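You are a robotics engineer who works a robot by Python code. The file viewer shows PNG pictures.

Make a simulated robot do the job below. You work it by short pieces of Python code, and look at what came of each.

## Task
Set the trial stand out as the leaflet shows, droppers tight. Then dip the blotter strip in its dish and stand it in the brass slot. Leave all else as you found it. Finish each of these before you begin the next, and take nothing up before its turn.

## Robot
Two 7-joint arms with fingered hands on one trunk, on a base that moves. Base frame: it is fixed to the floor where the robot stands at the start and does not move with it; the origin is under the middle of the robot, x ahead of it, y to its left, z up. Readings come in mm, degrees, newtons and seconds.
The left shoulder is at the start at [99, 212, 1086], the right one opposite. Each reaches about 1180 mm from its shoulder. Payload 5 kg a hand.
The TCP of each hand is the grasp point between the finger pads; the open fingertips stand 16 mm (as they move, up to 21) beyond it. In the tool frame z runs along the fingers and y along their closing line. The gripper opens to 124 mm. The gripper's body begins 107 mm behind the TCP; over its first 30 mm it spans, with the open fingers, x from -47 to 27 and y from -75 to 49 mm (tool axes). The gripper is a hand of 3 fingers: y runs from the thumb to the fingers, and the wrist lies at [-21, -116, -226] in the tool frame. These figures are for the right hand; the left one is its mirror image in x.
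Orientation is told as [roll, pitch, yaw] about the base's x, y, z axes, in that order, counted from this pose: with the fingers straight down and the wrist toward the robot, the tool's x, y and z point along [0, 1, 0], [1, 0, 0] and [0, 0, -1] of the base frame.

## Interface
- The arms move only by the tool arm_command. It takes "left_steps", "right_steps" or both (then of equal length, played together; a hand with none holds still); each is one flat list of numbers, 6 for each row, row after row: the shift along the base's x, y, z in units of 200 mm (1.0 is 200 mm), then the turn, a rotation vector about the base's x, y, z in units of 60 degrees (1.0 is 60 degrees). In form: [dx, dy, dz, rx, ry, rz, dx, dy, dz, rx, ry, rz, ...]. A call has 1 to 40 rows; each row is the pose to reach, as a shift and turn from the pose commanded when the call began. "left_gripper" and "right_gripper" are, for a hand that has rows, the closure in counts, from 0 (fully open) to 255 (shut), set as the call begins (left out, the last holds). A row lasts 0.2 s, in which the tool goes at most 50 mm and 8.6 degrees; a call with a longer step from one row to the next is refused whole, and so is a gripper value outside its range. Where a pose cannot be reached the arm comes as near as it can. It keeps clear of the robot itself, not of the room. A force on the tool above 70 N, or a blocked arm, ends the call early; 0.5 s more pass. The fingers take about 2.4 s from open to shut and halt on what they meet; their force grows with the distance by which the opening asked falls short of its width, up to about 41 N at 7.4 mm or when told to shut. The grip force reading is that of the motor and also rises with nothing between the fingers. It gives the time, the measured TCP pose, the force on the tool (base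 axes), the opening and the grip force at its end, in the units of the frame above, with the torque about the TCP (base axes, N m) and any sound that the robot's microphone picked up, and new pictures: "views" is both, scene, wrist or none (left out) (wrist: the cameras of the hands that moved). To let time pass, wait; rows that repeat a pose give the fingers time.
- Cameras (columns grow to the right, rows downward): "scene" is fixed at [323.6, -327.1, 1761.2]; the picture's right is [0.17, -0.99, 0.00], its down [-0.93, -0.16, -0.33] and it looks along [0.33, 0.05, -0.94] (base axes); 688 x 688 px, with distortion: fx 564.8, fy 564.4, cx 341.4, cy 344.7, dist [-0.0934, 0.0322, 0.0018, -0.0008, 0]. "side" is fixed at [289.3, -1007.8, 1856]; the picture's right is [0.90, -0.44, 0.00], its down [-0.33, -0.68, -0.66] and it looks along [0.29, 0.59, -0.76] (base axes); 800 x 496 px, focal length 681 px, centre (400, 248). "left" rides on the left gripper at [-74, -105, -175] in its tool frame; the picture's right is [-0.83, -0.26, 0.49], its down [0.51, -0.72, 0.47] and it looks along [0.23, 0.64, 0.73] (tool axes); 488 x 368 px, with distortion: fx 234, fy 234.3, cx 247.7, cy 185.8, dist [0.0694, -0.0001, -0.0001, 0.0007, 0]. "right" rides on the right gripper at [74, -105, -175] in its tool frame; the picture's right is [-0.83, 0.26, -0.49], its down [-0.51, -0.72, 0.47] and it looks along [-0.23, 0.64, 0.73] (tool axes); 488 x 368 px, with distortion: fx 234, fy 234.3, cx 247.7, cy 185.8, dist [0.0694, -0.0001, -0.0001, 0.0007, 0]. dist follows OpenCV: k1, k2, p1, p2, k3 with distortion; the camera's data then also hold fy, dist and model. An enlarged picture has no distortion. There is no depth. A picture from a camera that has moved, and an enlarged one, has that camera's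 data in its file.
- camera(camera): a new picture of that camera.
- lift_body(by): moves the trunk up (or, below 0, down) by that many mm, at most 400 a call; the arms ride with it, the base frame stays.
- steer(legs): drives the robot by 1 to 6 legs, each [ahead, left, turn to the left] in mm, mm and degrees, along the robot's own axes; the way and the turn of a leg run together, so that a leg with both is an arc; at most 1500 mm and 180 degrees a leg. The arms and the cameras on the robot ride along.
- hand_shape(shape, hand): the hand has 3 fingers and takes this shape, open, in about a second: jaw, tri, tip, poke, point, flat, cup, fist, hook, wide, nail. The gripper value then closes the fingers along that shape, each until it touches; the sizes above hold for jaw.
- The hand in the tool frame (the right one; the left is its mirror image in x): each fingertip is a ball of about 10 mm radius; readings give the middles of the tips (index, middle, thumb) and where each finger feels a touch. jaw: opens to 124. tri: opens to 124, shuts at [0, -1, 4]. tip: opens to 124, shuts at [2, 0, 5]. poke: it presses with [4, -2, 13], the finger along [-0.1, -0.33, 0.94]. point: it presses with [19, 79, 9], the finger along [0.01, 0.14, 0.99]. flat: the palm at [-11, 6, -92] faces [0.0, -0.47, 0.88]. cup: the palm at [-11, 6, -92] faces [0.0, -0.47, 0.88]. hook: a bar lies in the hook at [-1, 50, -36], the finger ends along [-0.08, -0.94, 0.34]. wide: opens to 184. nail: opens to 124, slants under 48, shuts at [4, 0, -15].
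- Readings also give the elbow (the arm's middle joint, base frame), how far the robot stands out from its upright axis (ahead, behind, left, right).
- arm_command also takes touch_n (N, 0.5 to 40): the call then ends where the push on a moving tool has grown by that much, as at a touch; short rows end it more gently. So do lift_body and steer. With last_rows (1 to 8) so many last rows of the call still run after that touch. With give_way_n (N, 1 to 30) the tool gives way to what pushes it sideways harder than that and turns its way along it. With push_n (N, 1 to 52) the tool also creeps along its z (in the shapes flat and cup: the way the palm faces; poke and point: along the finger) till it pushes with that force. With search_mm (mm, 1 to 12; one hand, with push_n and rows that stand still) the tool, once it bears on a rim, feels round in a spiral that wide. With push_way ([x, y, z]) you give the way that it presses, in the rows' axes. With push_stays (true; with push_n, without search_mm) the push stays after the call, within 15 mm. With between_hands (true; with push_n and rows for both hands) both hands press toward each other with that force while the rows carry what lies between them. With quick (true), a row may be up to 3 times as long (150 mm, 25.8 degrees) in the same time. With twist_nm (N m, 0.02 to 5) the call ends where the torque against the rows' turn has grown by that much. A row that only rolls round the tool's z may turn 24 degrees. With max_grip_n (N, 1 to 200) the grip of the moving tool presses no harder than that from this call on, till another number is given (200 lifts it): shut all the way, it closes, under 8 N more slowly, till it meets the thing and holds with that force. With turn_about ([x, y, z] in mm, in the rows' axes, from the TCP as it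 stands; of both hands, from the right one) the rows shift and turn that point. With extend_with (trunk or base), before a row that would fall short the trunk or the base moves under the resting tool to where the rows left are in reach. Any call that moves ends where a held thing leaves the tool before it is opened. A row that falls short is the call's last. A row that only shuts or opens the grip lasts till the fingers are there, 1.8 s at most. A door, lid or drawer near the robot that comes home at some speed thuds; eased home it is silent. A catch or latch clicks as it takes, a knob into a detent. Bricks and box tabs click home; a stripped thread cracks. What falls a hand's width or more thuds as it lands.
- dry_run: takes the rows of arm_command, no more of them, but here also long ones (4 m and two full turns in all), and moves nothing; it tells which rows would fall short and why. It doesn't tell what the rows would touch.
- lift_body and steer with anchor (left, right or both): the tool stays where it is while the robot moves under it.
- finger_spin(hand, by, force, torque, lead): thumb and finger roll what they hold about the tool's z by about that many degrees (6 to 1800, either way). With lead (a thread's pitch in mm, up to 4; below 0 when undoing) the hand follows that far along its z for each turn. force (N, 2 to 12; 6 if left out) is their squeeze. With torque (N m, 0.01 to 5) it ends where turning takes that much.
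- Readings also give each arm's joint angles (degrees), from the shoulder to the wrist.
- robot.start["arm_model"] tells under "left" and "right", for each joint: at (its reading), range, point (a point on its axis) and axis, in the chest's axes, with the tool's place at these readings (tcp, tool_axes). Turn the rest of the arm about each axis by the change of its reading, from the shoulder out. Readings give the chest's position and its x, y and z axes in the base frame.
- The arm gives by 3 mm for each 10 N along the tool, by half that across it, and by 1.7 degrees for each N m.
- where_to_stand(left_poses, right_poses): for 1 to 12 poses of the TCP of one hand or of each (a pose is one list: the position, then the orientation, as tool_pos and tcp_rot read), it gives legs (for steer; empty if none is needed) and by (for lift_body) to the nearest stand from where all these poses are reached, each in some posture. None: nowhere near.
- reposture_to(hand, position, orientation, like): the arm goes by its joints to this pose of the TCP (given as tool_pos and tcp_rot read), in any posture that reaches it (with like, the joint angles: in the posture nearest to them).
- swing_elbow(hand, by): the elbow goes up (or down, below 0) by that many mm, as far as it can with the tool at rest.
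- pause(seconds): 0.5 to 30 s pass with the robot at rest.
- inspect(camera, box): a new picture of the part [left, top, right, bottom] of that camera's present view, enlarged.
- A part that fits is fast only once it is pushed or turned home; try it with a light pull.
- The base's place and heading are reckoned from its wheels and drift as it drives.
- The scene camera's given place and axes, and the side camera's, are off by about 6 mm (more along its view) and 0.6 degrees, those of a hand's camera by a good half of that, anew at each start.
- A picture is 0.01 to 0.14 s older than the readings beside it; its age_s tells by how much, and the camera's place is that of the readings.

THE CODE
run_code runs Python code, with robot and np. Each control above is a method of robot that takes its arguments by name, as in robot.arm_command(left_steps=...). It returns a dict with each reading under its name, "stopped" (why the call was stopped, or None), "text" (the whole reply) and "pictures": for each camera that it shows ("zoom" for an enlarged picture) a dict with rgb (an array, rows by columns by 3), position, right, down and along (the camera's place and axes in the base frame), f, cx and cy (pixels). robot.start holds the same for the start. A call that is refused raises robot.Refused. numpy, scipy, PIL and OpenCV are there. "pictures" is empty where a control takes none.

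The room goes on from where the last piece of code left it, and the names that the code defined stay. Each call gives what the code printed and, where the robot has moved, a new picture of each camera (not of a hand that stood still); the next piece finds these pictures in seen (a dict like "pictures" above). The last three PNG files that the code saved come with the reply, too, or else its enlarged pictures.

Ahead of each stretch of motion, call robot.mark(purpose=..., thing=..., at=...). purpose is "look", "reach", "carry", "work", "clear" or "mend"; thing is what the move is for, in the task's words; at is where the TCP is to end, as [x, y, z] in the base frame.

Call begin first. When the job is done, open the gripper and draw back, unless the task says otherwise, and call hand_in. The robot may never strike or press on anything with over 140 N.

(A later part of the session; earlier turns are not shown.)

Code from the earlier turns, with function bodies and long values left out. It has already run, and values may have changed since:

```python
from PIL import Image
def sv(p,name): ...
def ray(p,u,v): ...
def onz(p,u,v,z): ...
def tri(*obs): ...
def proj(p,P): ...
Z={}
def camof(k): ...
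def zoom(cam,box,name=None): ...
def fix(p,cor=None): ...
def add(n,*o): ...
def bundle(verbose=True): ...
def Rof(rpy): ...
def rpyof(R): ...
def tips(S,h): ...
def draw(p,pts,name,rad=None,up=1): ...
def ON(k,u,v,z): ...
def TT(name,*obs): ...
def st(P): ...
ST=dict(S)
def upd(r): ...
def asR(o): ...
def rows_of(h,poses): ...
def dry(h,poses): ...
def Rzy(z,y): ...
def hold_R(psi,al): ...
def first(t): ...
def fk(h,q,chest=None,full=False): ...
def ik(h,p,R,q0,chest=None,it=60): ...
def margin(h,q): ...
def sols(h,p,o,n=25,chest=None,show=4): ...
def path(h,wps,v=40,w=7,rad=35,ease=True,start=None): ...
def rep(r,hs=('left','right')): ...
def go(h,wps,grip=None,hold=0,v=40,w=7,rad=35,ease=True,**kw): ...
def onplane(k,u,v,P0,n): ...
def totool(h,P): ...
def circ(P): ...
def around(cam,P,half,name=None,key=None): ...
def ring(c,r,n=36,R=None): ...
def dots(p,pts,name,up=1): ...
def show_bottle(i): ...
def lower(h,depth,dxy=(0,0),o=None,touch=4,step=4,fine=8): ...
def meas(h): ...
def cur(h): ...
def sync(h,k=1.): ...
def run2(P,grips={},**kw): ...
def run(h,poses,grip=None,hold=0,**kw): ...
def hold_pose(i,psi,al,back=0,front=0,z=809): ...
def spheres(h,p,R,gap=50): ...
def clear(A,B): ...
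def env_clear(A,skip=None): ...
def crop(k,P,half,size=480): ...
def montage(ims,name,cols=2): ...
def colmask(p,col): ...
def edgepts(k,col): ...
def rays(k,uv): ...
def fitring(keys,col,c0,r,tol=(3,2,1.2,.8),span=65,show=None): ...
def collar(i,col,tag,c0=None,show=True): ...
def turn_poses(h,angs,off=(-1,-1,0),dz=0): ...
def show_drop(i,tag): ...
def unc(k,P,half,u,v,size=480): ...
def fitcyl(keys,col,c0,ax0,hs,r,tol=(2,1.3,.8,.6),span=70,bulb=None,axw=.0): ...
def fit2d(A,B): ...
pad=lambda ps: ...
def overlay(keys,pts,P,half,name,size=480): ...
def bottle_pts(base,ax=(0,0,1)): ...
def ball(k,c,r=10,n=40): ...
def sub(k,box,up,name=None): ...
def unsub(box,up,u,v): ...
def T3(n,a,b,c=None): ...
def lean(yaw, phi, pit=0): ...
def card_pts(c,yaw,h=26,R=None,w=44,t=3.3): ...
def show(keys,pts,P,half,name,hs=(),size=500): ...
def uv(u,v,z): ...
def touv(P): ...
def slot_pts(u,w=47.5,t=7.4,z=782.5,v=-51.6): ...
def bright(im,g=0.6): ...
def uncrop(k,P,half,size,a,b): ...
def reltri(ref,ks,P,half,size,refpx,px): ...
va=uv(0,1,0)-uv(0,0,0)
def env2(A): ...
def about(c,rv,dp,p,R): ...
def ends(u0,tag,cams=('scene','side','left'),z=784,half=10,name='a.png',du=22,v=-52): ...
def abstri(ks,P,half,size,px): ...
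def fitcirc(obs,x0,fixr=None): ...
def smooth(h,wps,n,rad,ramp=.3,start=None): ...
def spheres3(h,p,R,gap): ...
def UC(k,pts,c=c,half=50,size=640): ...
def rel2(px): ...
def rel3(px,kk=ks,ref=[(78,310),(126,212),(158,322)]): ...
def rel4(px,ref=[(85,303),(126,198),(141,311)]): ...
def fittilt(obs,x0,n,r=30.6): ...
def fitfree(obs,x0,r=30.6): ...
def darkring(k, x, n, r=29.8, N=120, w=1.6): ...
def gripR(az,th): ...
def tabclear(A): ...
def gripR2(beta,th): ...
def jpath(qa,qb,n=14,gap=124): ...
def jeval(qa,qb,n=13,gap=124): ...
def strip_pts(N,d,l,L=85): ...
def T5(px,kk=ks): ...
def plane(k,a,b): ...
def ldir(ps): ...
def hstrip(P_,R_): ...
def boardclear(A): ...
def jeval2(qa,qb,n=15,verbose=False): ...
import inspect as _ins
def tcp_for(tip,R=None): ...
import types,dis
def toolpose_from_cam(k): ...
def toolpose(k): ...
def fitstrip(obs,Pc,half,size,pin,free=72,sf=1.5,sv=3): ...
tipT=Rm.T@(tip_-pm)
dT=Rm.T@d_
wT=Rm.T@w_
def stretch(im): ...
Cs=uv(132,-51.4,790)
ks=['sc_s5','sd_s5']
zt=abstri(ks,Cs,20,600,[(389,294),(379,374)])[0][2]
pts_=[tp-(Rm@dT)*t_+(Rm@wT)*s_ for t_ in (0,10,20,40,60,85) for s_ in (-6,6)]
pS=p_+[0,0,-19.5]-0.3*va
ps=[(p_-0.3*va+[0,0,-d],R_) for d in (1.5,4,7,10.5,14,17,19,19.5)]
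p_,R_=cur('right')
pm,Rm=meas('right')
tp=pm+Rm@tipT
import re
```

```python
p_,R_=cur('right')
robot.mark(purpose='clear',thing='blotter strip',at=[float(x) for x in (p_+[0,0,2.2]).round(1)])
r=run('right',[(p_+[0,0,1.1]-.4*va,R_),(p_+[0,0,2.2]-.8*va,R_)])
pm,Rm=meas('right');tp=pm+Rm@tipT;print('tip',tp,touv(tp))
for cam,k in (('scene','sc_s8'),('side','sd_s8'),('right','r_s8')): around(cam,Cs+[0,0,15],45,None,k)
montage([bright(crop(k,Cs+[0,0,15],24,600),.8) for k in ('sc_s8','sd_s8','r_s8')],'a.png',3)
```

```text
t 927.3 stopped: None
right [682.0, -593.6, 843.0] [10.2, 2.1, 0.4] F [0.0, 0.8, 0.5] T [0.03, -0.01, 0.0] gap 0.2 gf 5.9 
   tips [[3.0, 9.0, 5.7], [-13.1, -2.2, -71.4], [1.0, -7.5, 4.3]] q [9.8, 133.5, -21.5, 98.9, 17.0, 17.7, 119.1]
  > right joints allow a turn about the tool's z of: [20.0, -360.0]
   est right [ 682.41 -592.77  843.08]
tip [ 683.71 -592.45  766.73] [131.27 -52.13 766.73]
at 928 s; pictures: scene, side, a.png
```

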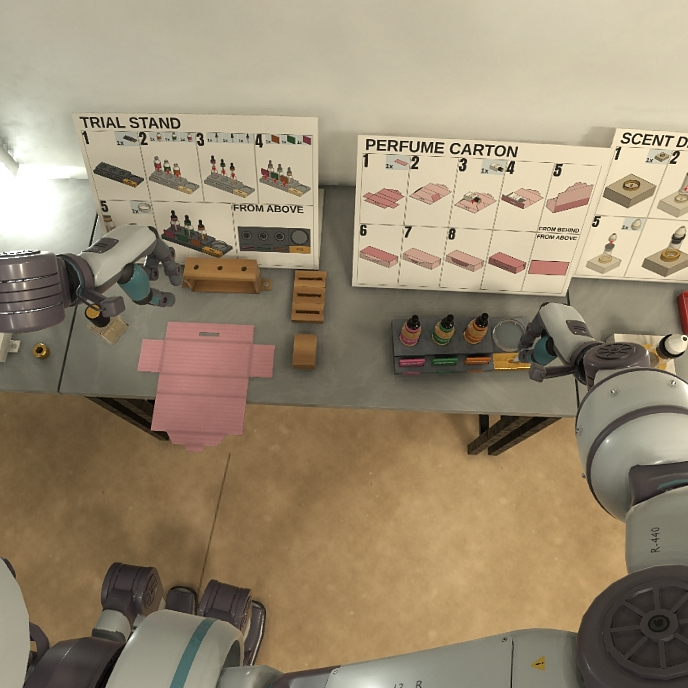

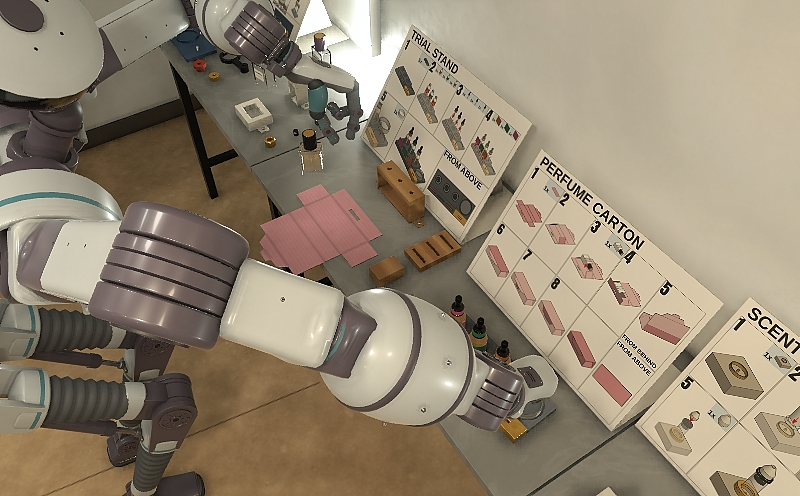

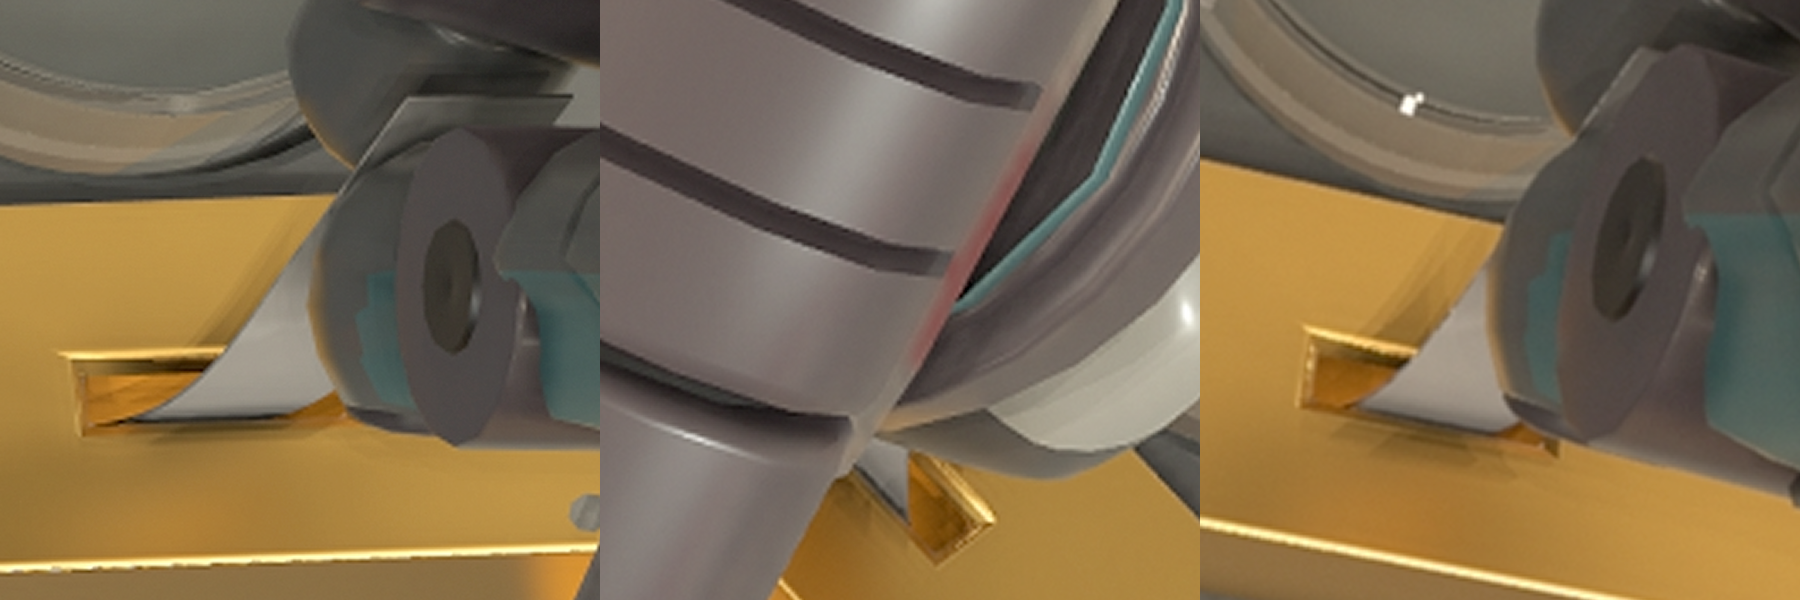

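```python
p_,R_=cur('right')
robot.mark(purpose='clear',thing='blotter strip',at=[float(x) for x in (p_+[0,0,1.0]).round(1)])
r=run('right',[(p_+[0,0,1.0]+.3*va,R_)])
p_,R_=cur('right')
r=run('right',[(p_,R_)],grip=150,hold=2)
pm,Rm=meas('right')
for cam,k in (('scene','sc_s9'),('side','sd_s9'),('right','r_s9')): around(cam,Cs+[0,0,25],60,None,k)
montage([bright(crop(k,Cs+[0,0,25],42,600),.8) for k in ('sc_s9','sd_s9','r_s9')],'a.png',3)
```

```text
t 929.0 stopped: None
right [683.2, -593.3, 843.5] [10.2, 2.1, 0.4] F [0.9, -0.1, -0.2] T [0.04, 0.02, 0.05] gap 0.2 gf 5.6 
   tips [[3.0, 9.0, 5.7], [-13.1, -2.2, -71.4], [1.0, -7.5, 4.3]] q [10.0, 132.8, -20.9, 98.8, 13.8, 17.4, 121.8]
  > right joints allow a turn about the tool's z of: [20.0, -360.0]
   est right [ 682.85 -592.89  843.9 ]
t 930.6 stopped: None
right [683.4, -593.0, 843.5] [10.2, 2.1, 0.4] F [0.0, -0.1, 0.6] T [-0.02, 0.01, 0.02] gap 49.4 gf 0.2 
   tips [[-0.2, 34.4, 5.0], [-12.7, -5.2, -57.4], [-0.3, -37.3, 3.4]] q [10.0, 132.8, -20.9, 98.8, 13.9, 17.4, 121.8]
  > left_mean force: [-0.05, -0.01, 0.11]
  > right_mean force: [-0.07, -0.09, 0.07]
  > right joints allow a turn about the tool's z of: [20.0, -360.0]
   est right [ 683.02 -592.92  843.78]
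at 932 s; pictures: scene, right, side, a.png
```

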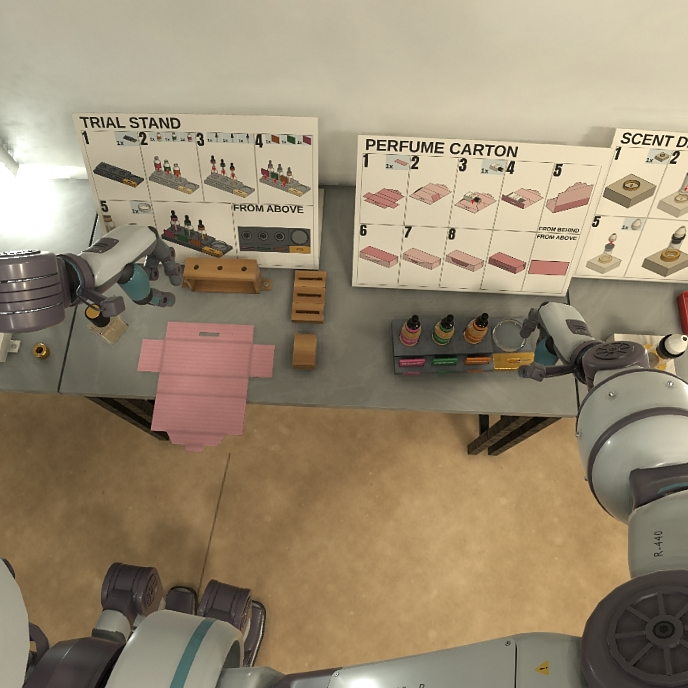

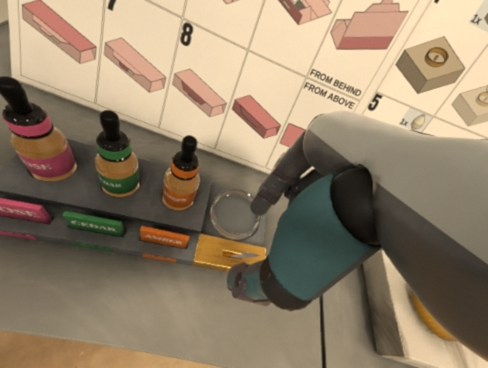

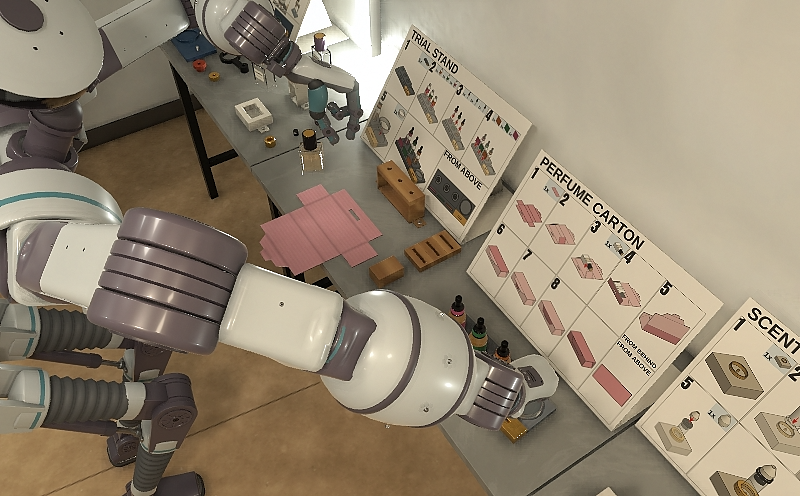

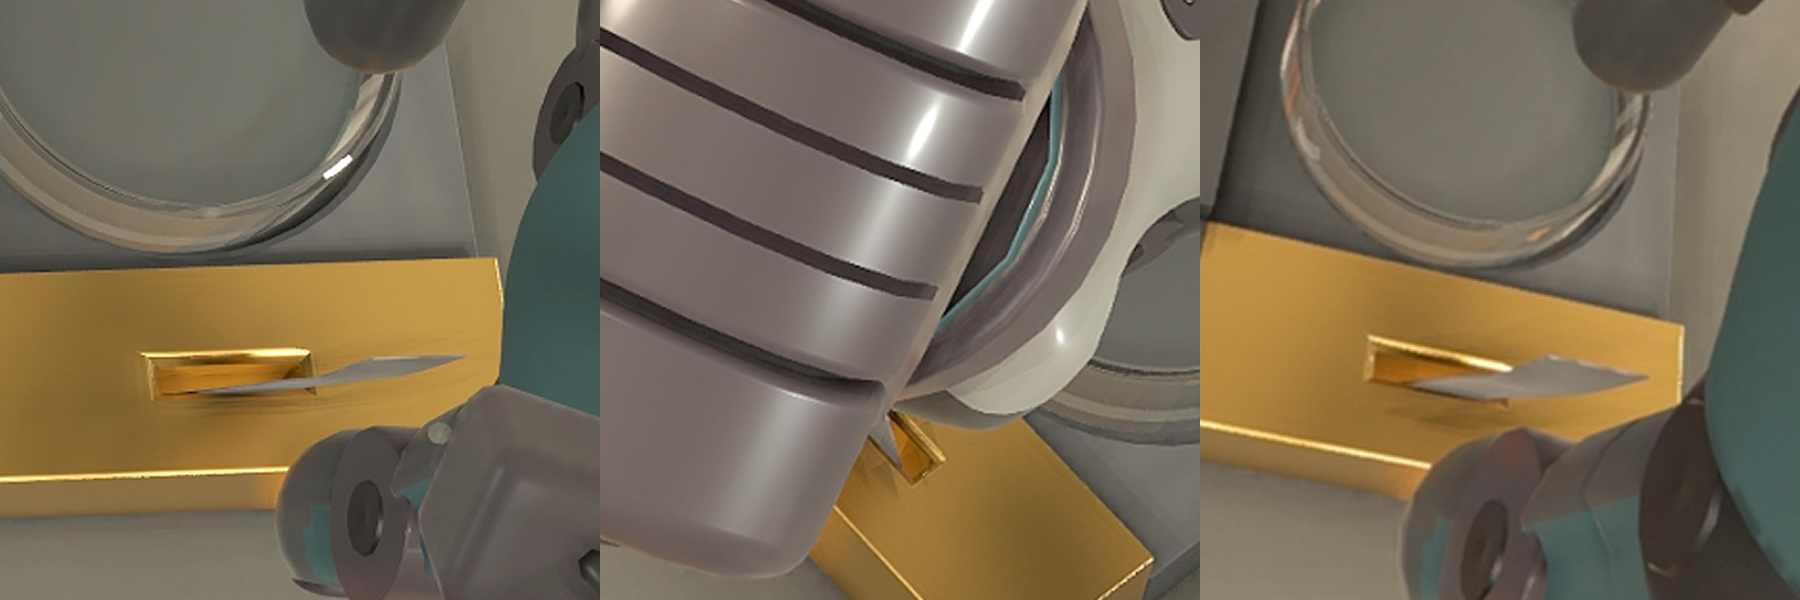

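```python
p_,R_=cur('right')
pF=np.array([500,-540,990.]);oF=Rof([14,-18,0])
ps=smooth('right',[(p_+[0,0,75]-2*va,R_),(pF,oF)],15,[30,30],ramp=.3)
print([a.round().tolist() for a,b in ps])
qq=np.array(ST['right_joint angles'],float)
for a,b in ps[::2]:
    qq=ik('right',a,b,qq);print(qq.round(),end=' ')
txt=dry('right',ps)['text'].split('\n')[0];print(txt)
if 'every row' in txt:
    robot.mark(purpose='clear',thing='blotter strip',at=[float(x) for x in pF])
    r=run('right',ps)
    Cm=uv(45,-15,810)
    for cam,k in (('scene','sc_f'),('side','sd_f'),('right','r_f')): around(cam,Cm,150,None,k)
    montage([Image.fromarray(Z[k]['rgb']).resize((int(Z[k]['rgb'].shape[1]*700/Z[k]['rgb'].shape[0]),700),Image.BICUBIC) for k in ('sd_f','sc_f')],'a.png',2)
```

```text
[[683.0, -593.0, 845.0], [683.0, -593.0, 851.0], [682.0, -593.0, 866.0], [682.0, -593.0, 889.0], [675.0, -591.0, 913.0], [656.0, -586.0, 929.0], [633.0, -579.0, 938.0], [610.0, -572.0, 947.0], [587.0, -565.0, 956.0], [563.0, -559.0, 965.0], [540.0, -552.0, 974.0], [520.0, -546.0, 982.0], [506.0, -542.0, 987.0], [501.0, -540.0, 990.0], [500.0, -540.0, 990.0]]
[ 10. 133. -21.  99.  14.  18. 122.] [ 12. 135. -22.  99.  14.  19. 123.] [ 17. 138. -25. 100.  15.  22. 124.] [ 29. 136. -31. 108.  14.  18. 121.] [ 42. 134. -39. 116.  13.  15. 117.] [ 56. 134. -48. 123.  13.  13. 113.] [ 66. 135. -55. 127.  12.  13. 110.] [ 68. 135. -56. 128.  12.  13. 110.] every row is in reach
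t 939.2 stopped: None
right [500.8, -539.8, 990.5] [13.7, -18.0, -0.2] F [0.2, -0.2, 0.5] T [-0.01, 0.04, -0.02] gap 49.4 gf 0.1 
   tips [[-0.2, 34.4, 5.0], [-12.7, -5.2, -57.4], [-0.3, -37.3, 3.4]] q [67.5, 135.6, -56.1, 128.4, 15.0, 12.7, 107.2]
  > right joints allow a turn about the tool's z of: [40.0, -340.0]
   est right [ 500.24 -539.94  990.15]
at 940 s; pictures: scene, right, side
```

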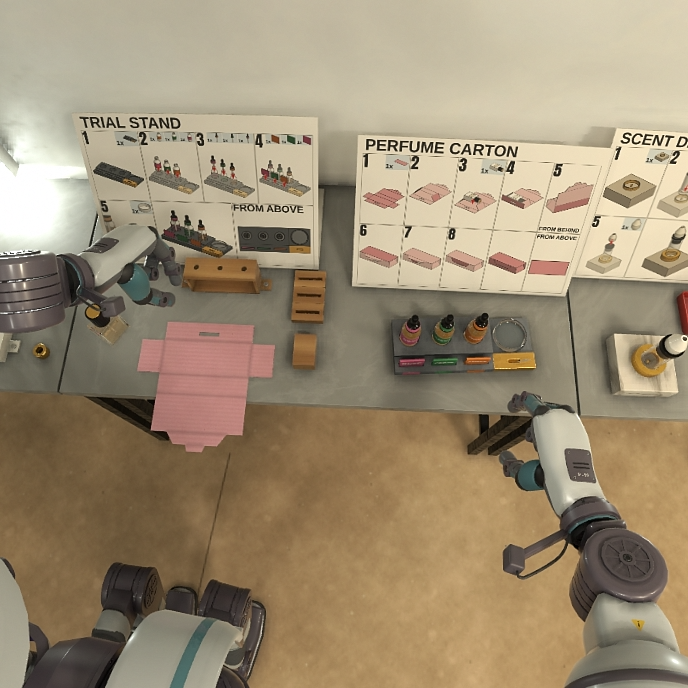

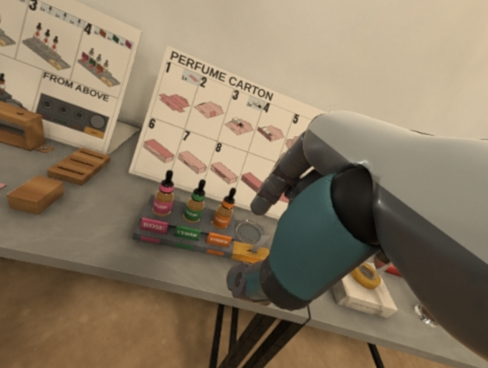

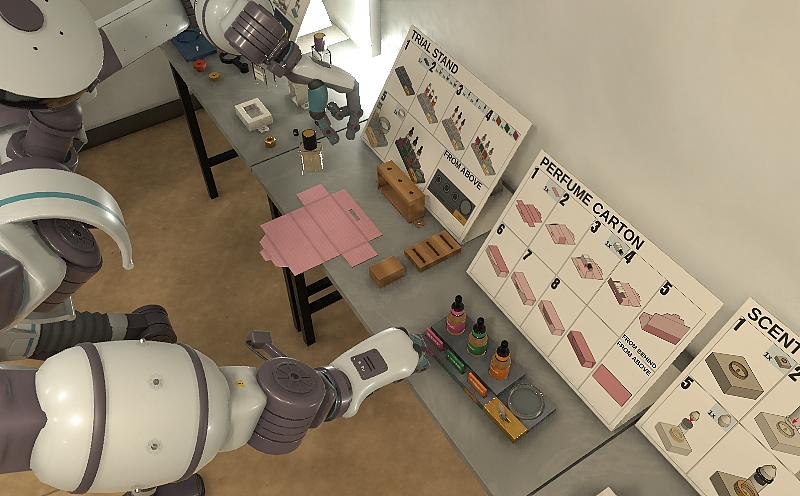

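```python
Cb=uv(132,-58,812)
for cam,k in (('scene','sc_g'),('side','sd_g'),('right','r_g')): around(cam,Cb,70,None,k)
montage([bright(crop(k,Cb,50,600),.8) for k in ('sc_g','sd_g','r_g')],'a.png',3)
montage([bright(crop(k,Cm,135,600),.8) for k in ('sc_f','sd_f','r_f')],'b.png',3)
z_=robot.inspect(camera='scene',box=[70,105,330,280])['pictures']['zoom']
Image.fromarray(z_['rgb']).resize((z_['rgb'].shape[1]*2,z_['rgb'].shape[0]*2),Image.BICUBIC).save('c.png')
```

```text
at 947 s; pictures: a.png, b.png, c.png
```

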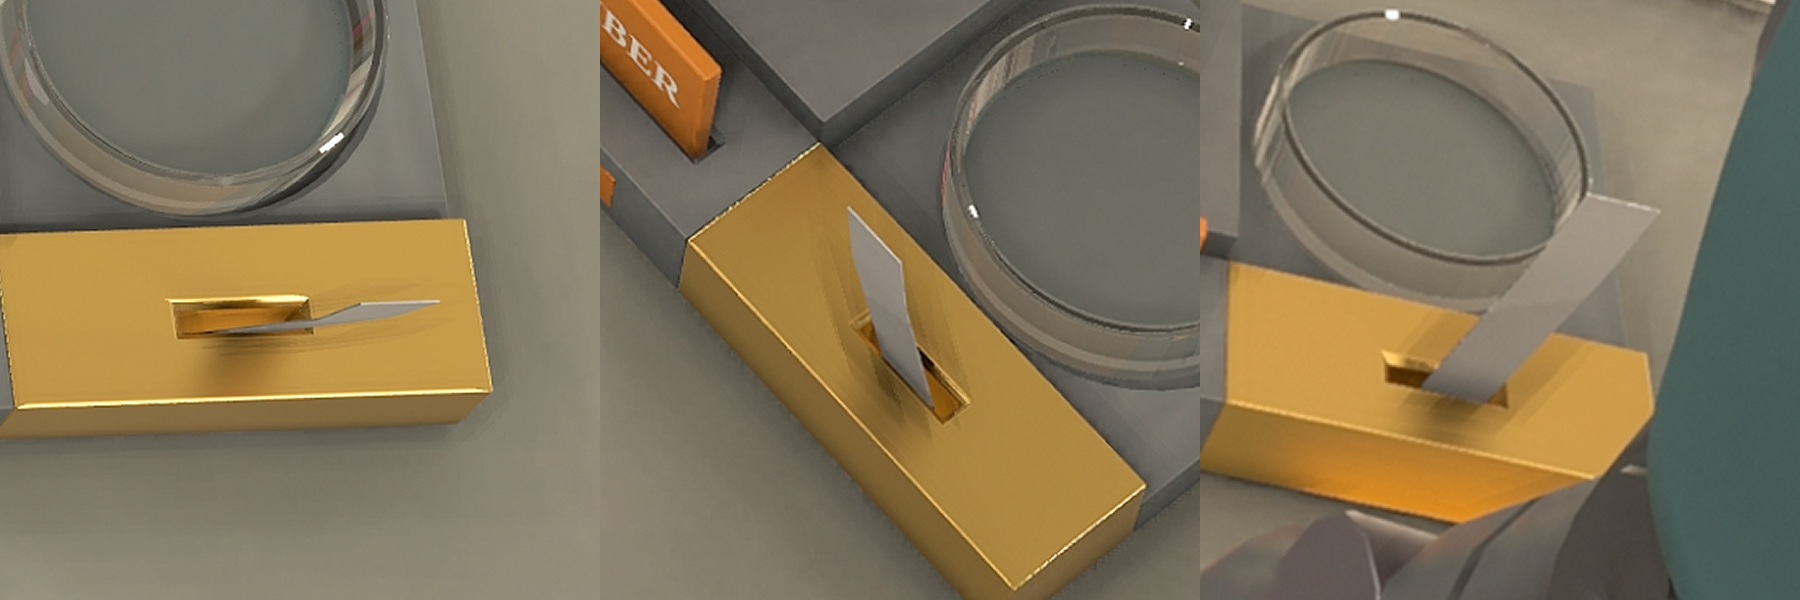

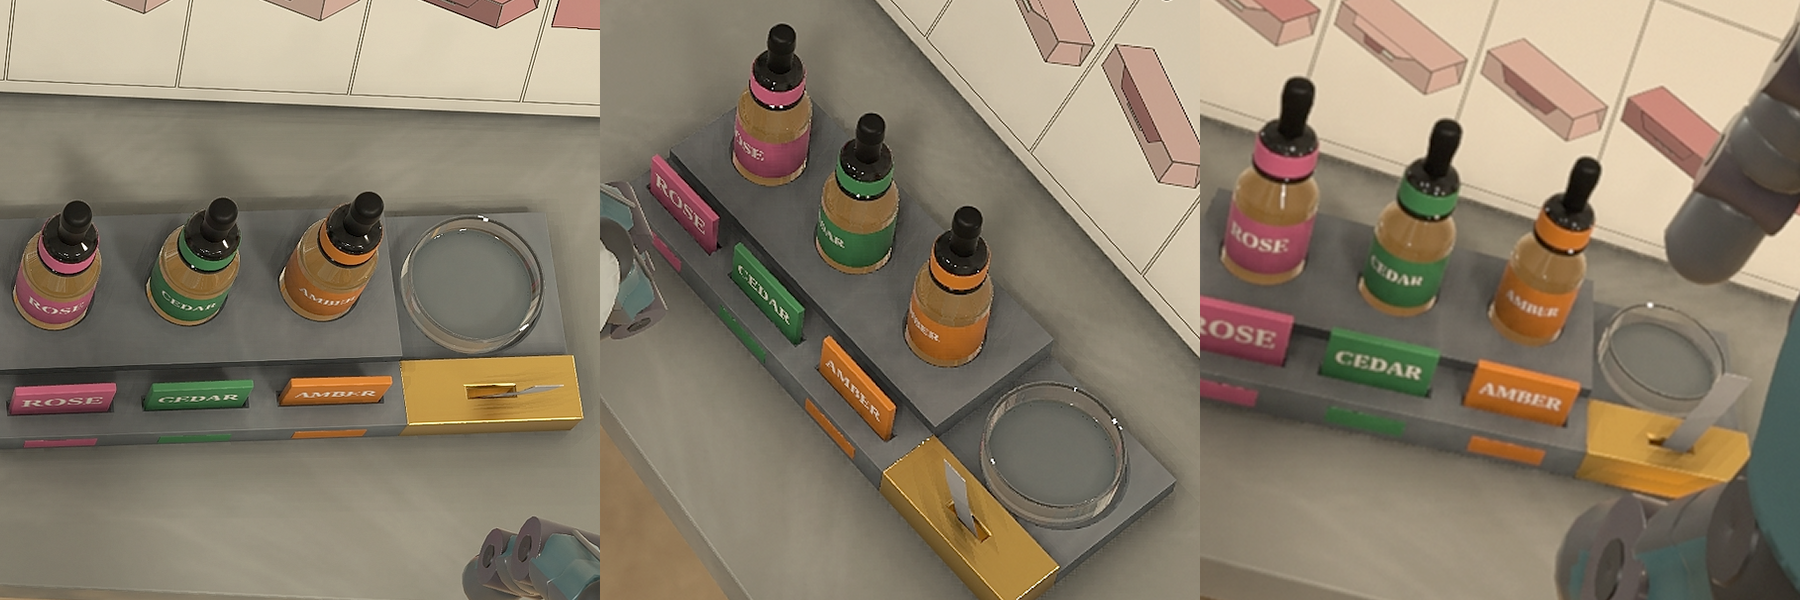

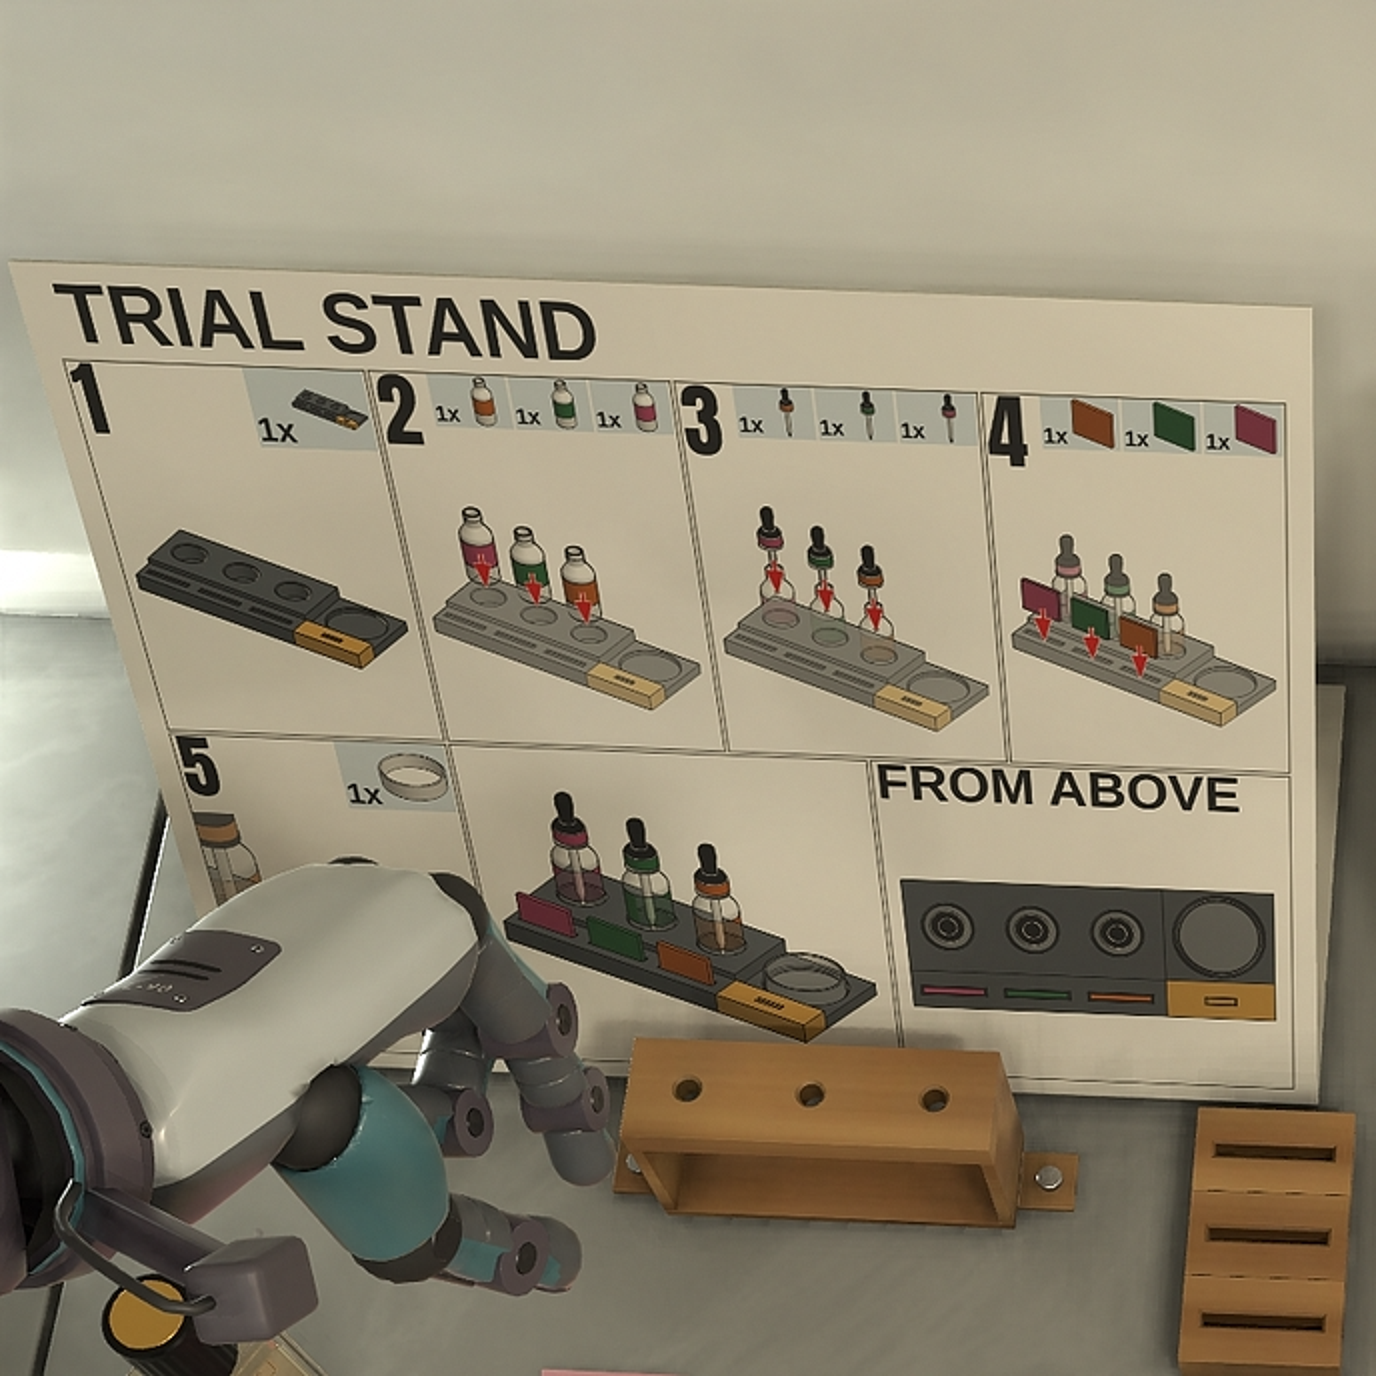

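```python
for nm,px in (('topL',[(361,302),(249,206)]),('topR',[(440,300),(302,262)])): print(nm,abstri(['sc_g','sd_g'],Cb,50,600,px))
ims=[]
for cam in ('scene','side'):
    a=robot.start['pictures'][cam]['rgb'];b=robot.camera(camera=cam)['pictures'][cam]['rgb']
    montage([Image.fromarray(a),Image.fromarray(b)],{'scene':'a.png','side':'b.png'}[cam],2)
print(ST['left_finger_gap'],ST['right_finger_gap'],ST['left_tool_pos'],ST['right_tool_pos'])
```

```text
topL (array([127.58, -70.96, 851.46]), array([0.03, 0.03]))
topR (array([139.64, -71.05, 851.5 ]), array([0.01, 0.01]))
11.2 49.4 [636.8, -9.9, 989.4] [500.8, -539.8, 990.5]
at 952 s; pictures: a.png, b.png
```

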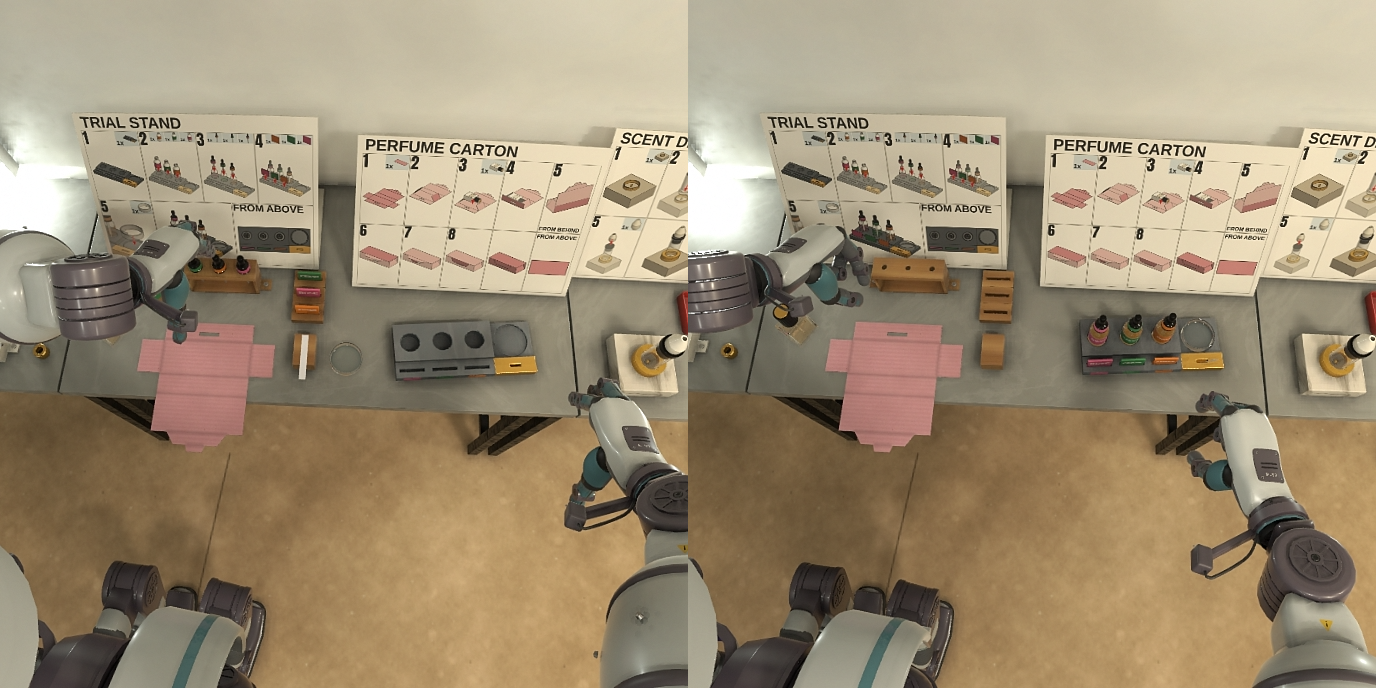

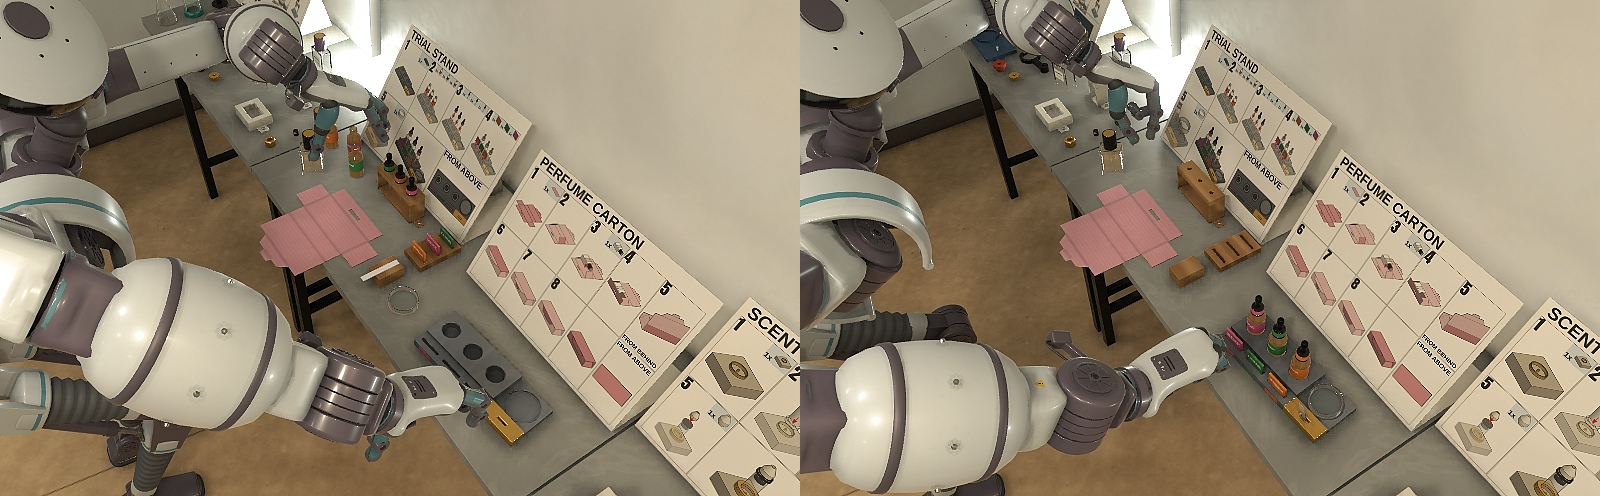

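```python
robot.mark(purpose='clear',thing='trial stand',at=[float(x) for x in ST['right_tool_pos']])
r=upd(robot.arm_command(left_steps=[0,0,0,0,0,0],right_steps=[0,0,0,0,0,0],left_gripper=0,right_gripper=0));rep(r)
around('side',Cm,150,None,'sd_h');around('scene',Cm,150,None,'sc_h')
montage([bright(crop(k,Cm,135,700),.8) for k in ('sc_h','sd_h')],'a.png',2)
```

```text
t 957.3 stopped: None
left [636.7, -10.2, 989.5] [-15.2, -0.2, 0.2] F [-0.4, 0.3, 0.0] T [0.02, -0.04, 0.01] gap 111.5 gf 0.0 
   tips [[-1.1, 71.4, 2.2], [12.8, -4.1, -56.5], [0.0, -73.2, 2.3]] q [119.1, 39.5, -68.0, 129.6, 60.4, -91.7, 89.3]
right [501.5, -539.9, 991.3] [13.8, -18.0, -0.2] F [0.0, -0.6, 0.0] T [0.01, 0.0, 0.02] gap 110.6 gf 0.0 
   tips [[0.0, 71.3, 3.4], [-12.7, -5.2, -57.4], [0.1, -72.8, 2.1]] q [67.4, 135.6, -56.1, 128.4, 15.0, 12.8, 107.2]
  > left_mean force: [-0.05, 0.09, 0.02]
  > right_mean force: [-0.02, 0.08, -0.04]
  > left joints allow a turn about the tool's z of: [250.0, -90.0]
  > right joints allow a turn about the tool's z of: [40.0, -340.0]
at 958 s; pictures: scene, right, left, side, a.png
```

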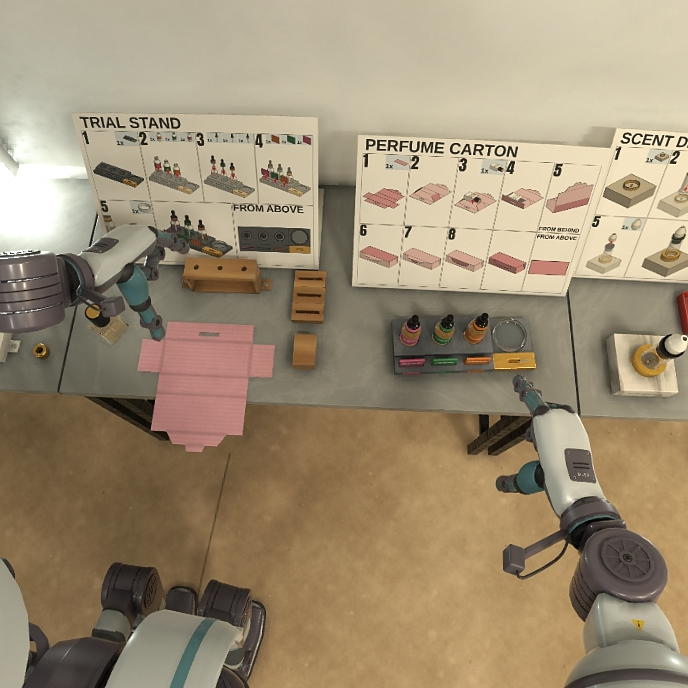

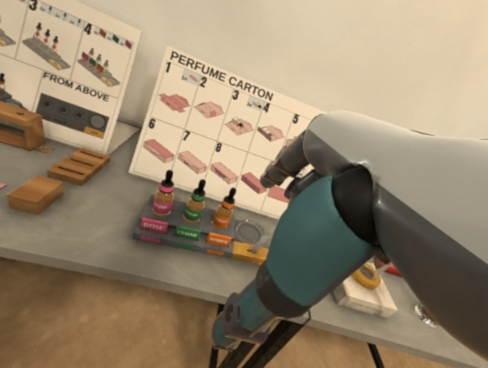

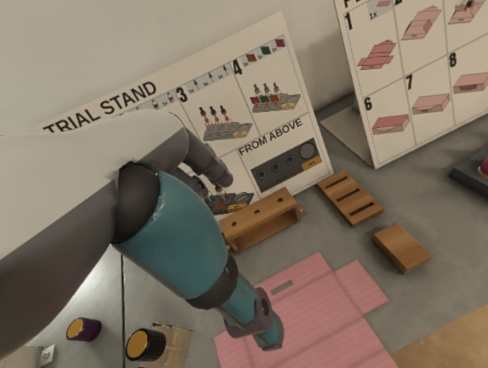

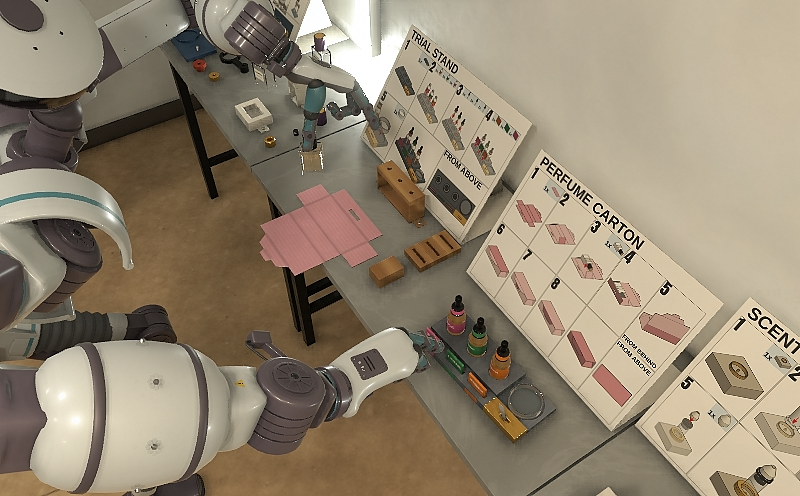

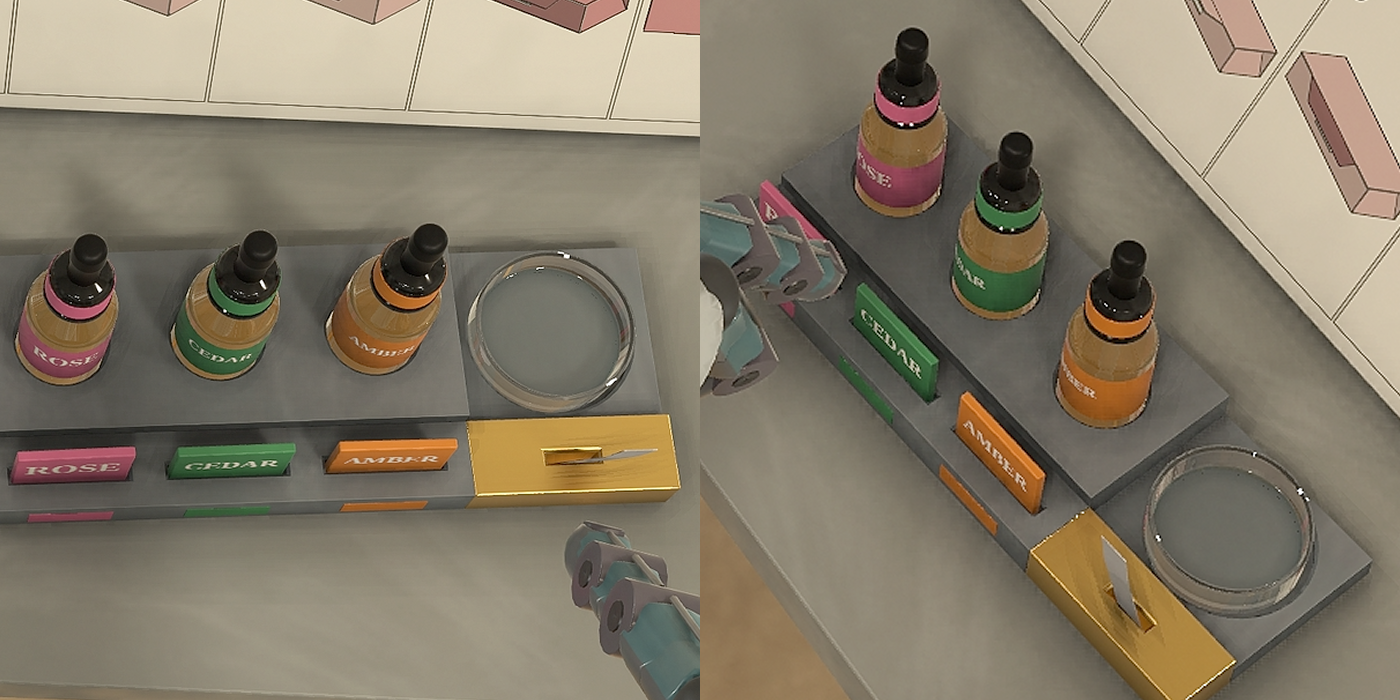

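Request:
hand_in()

```text
Handed in.
```

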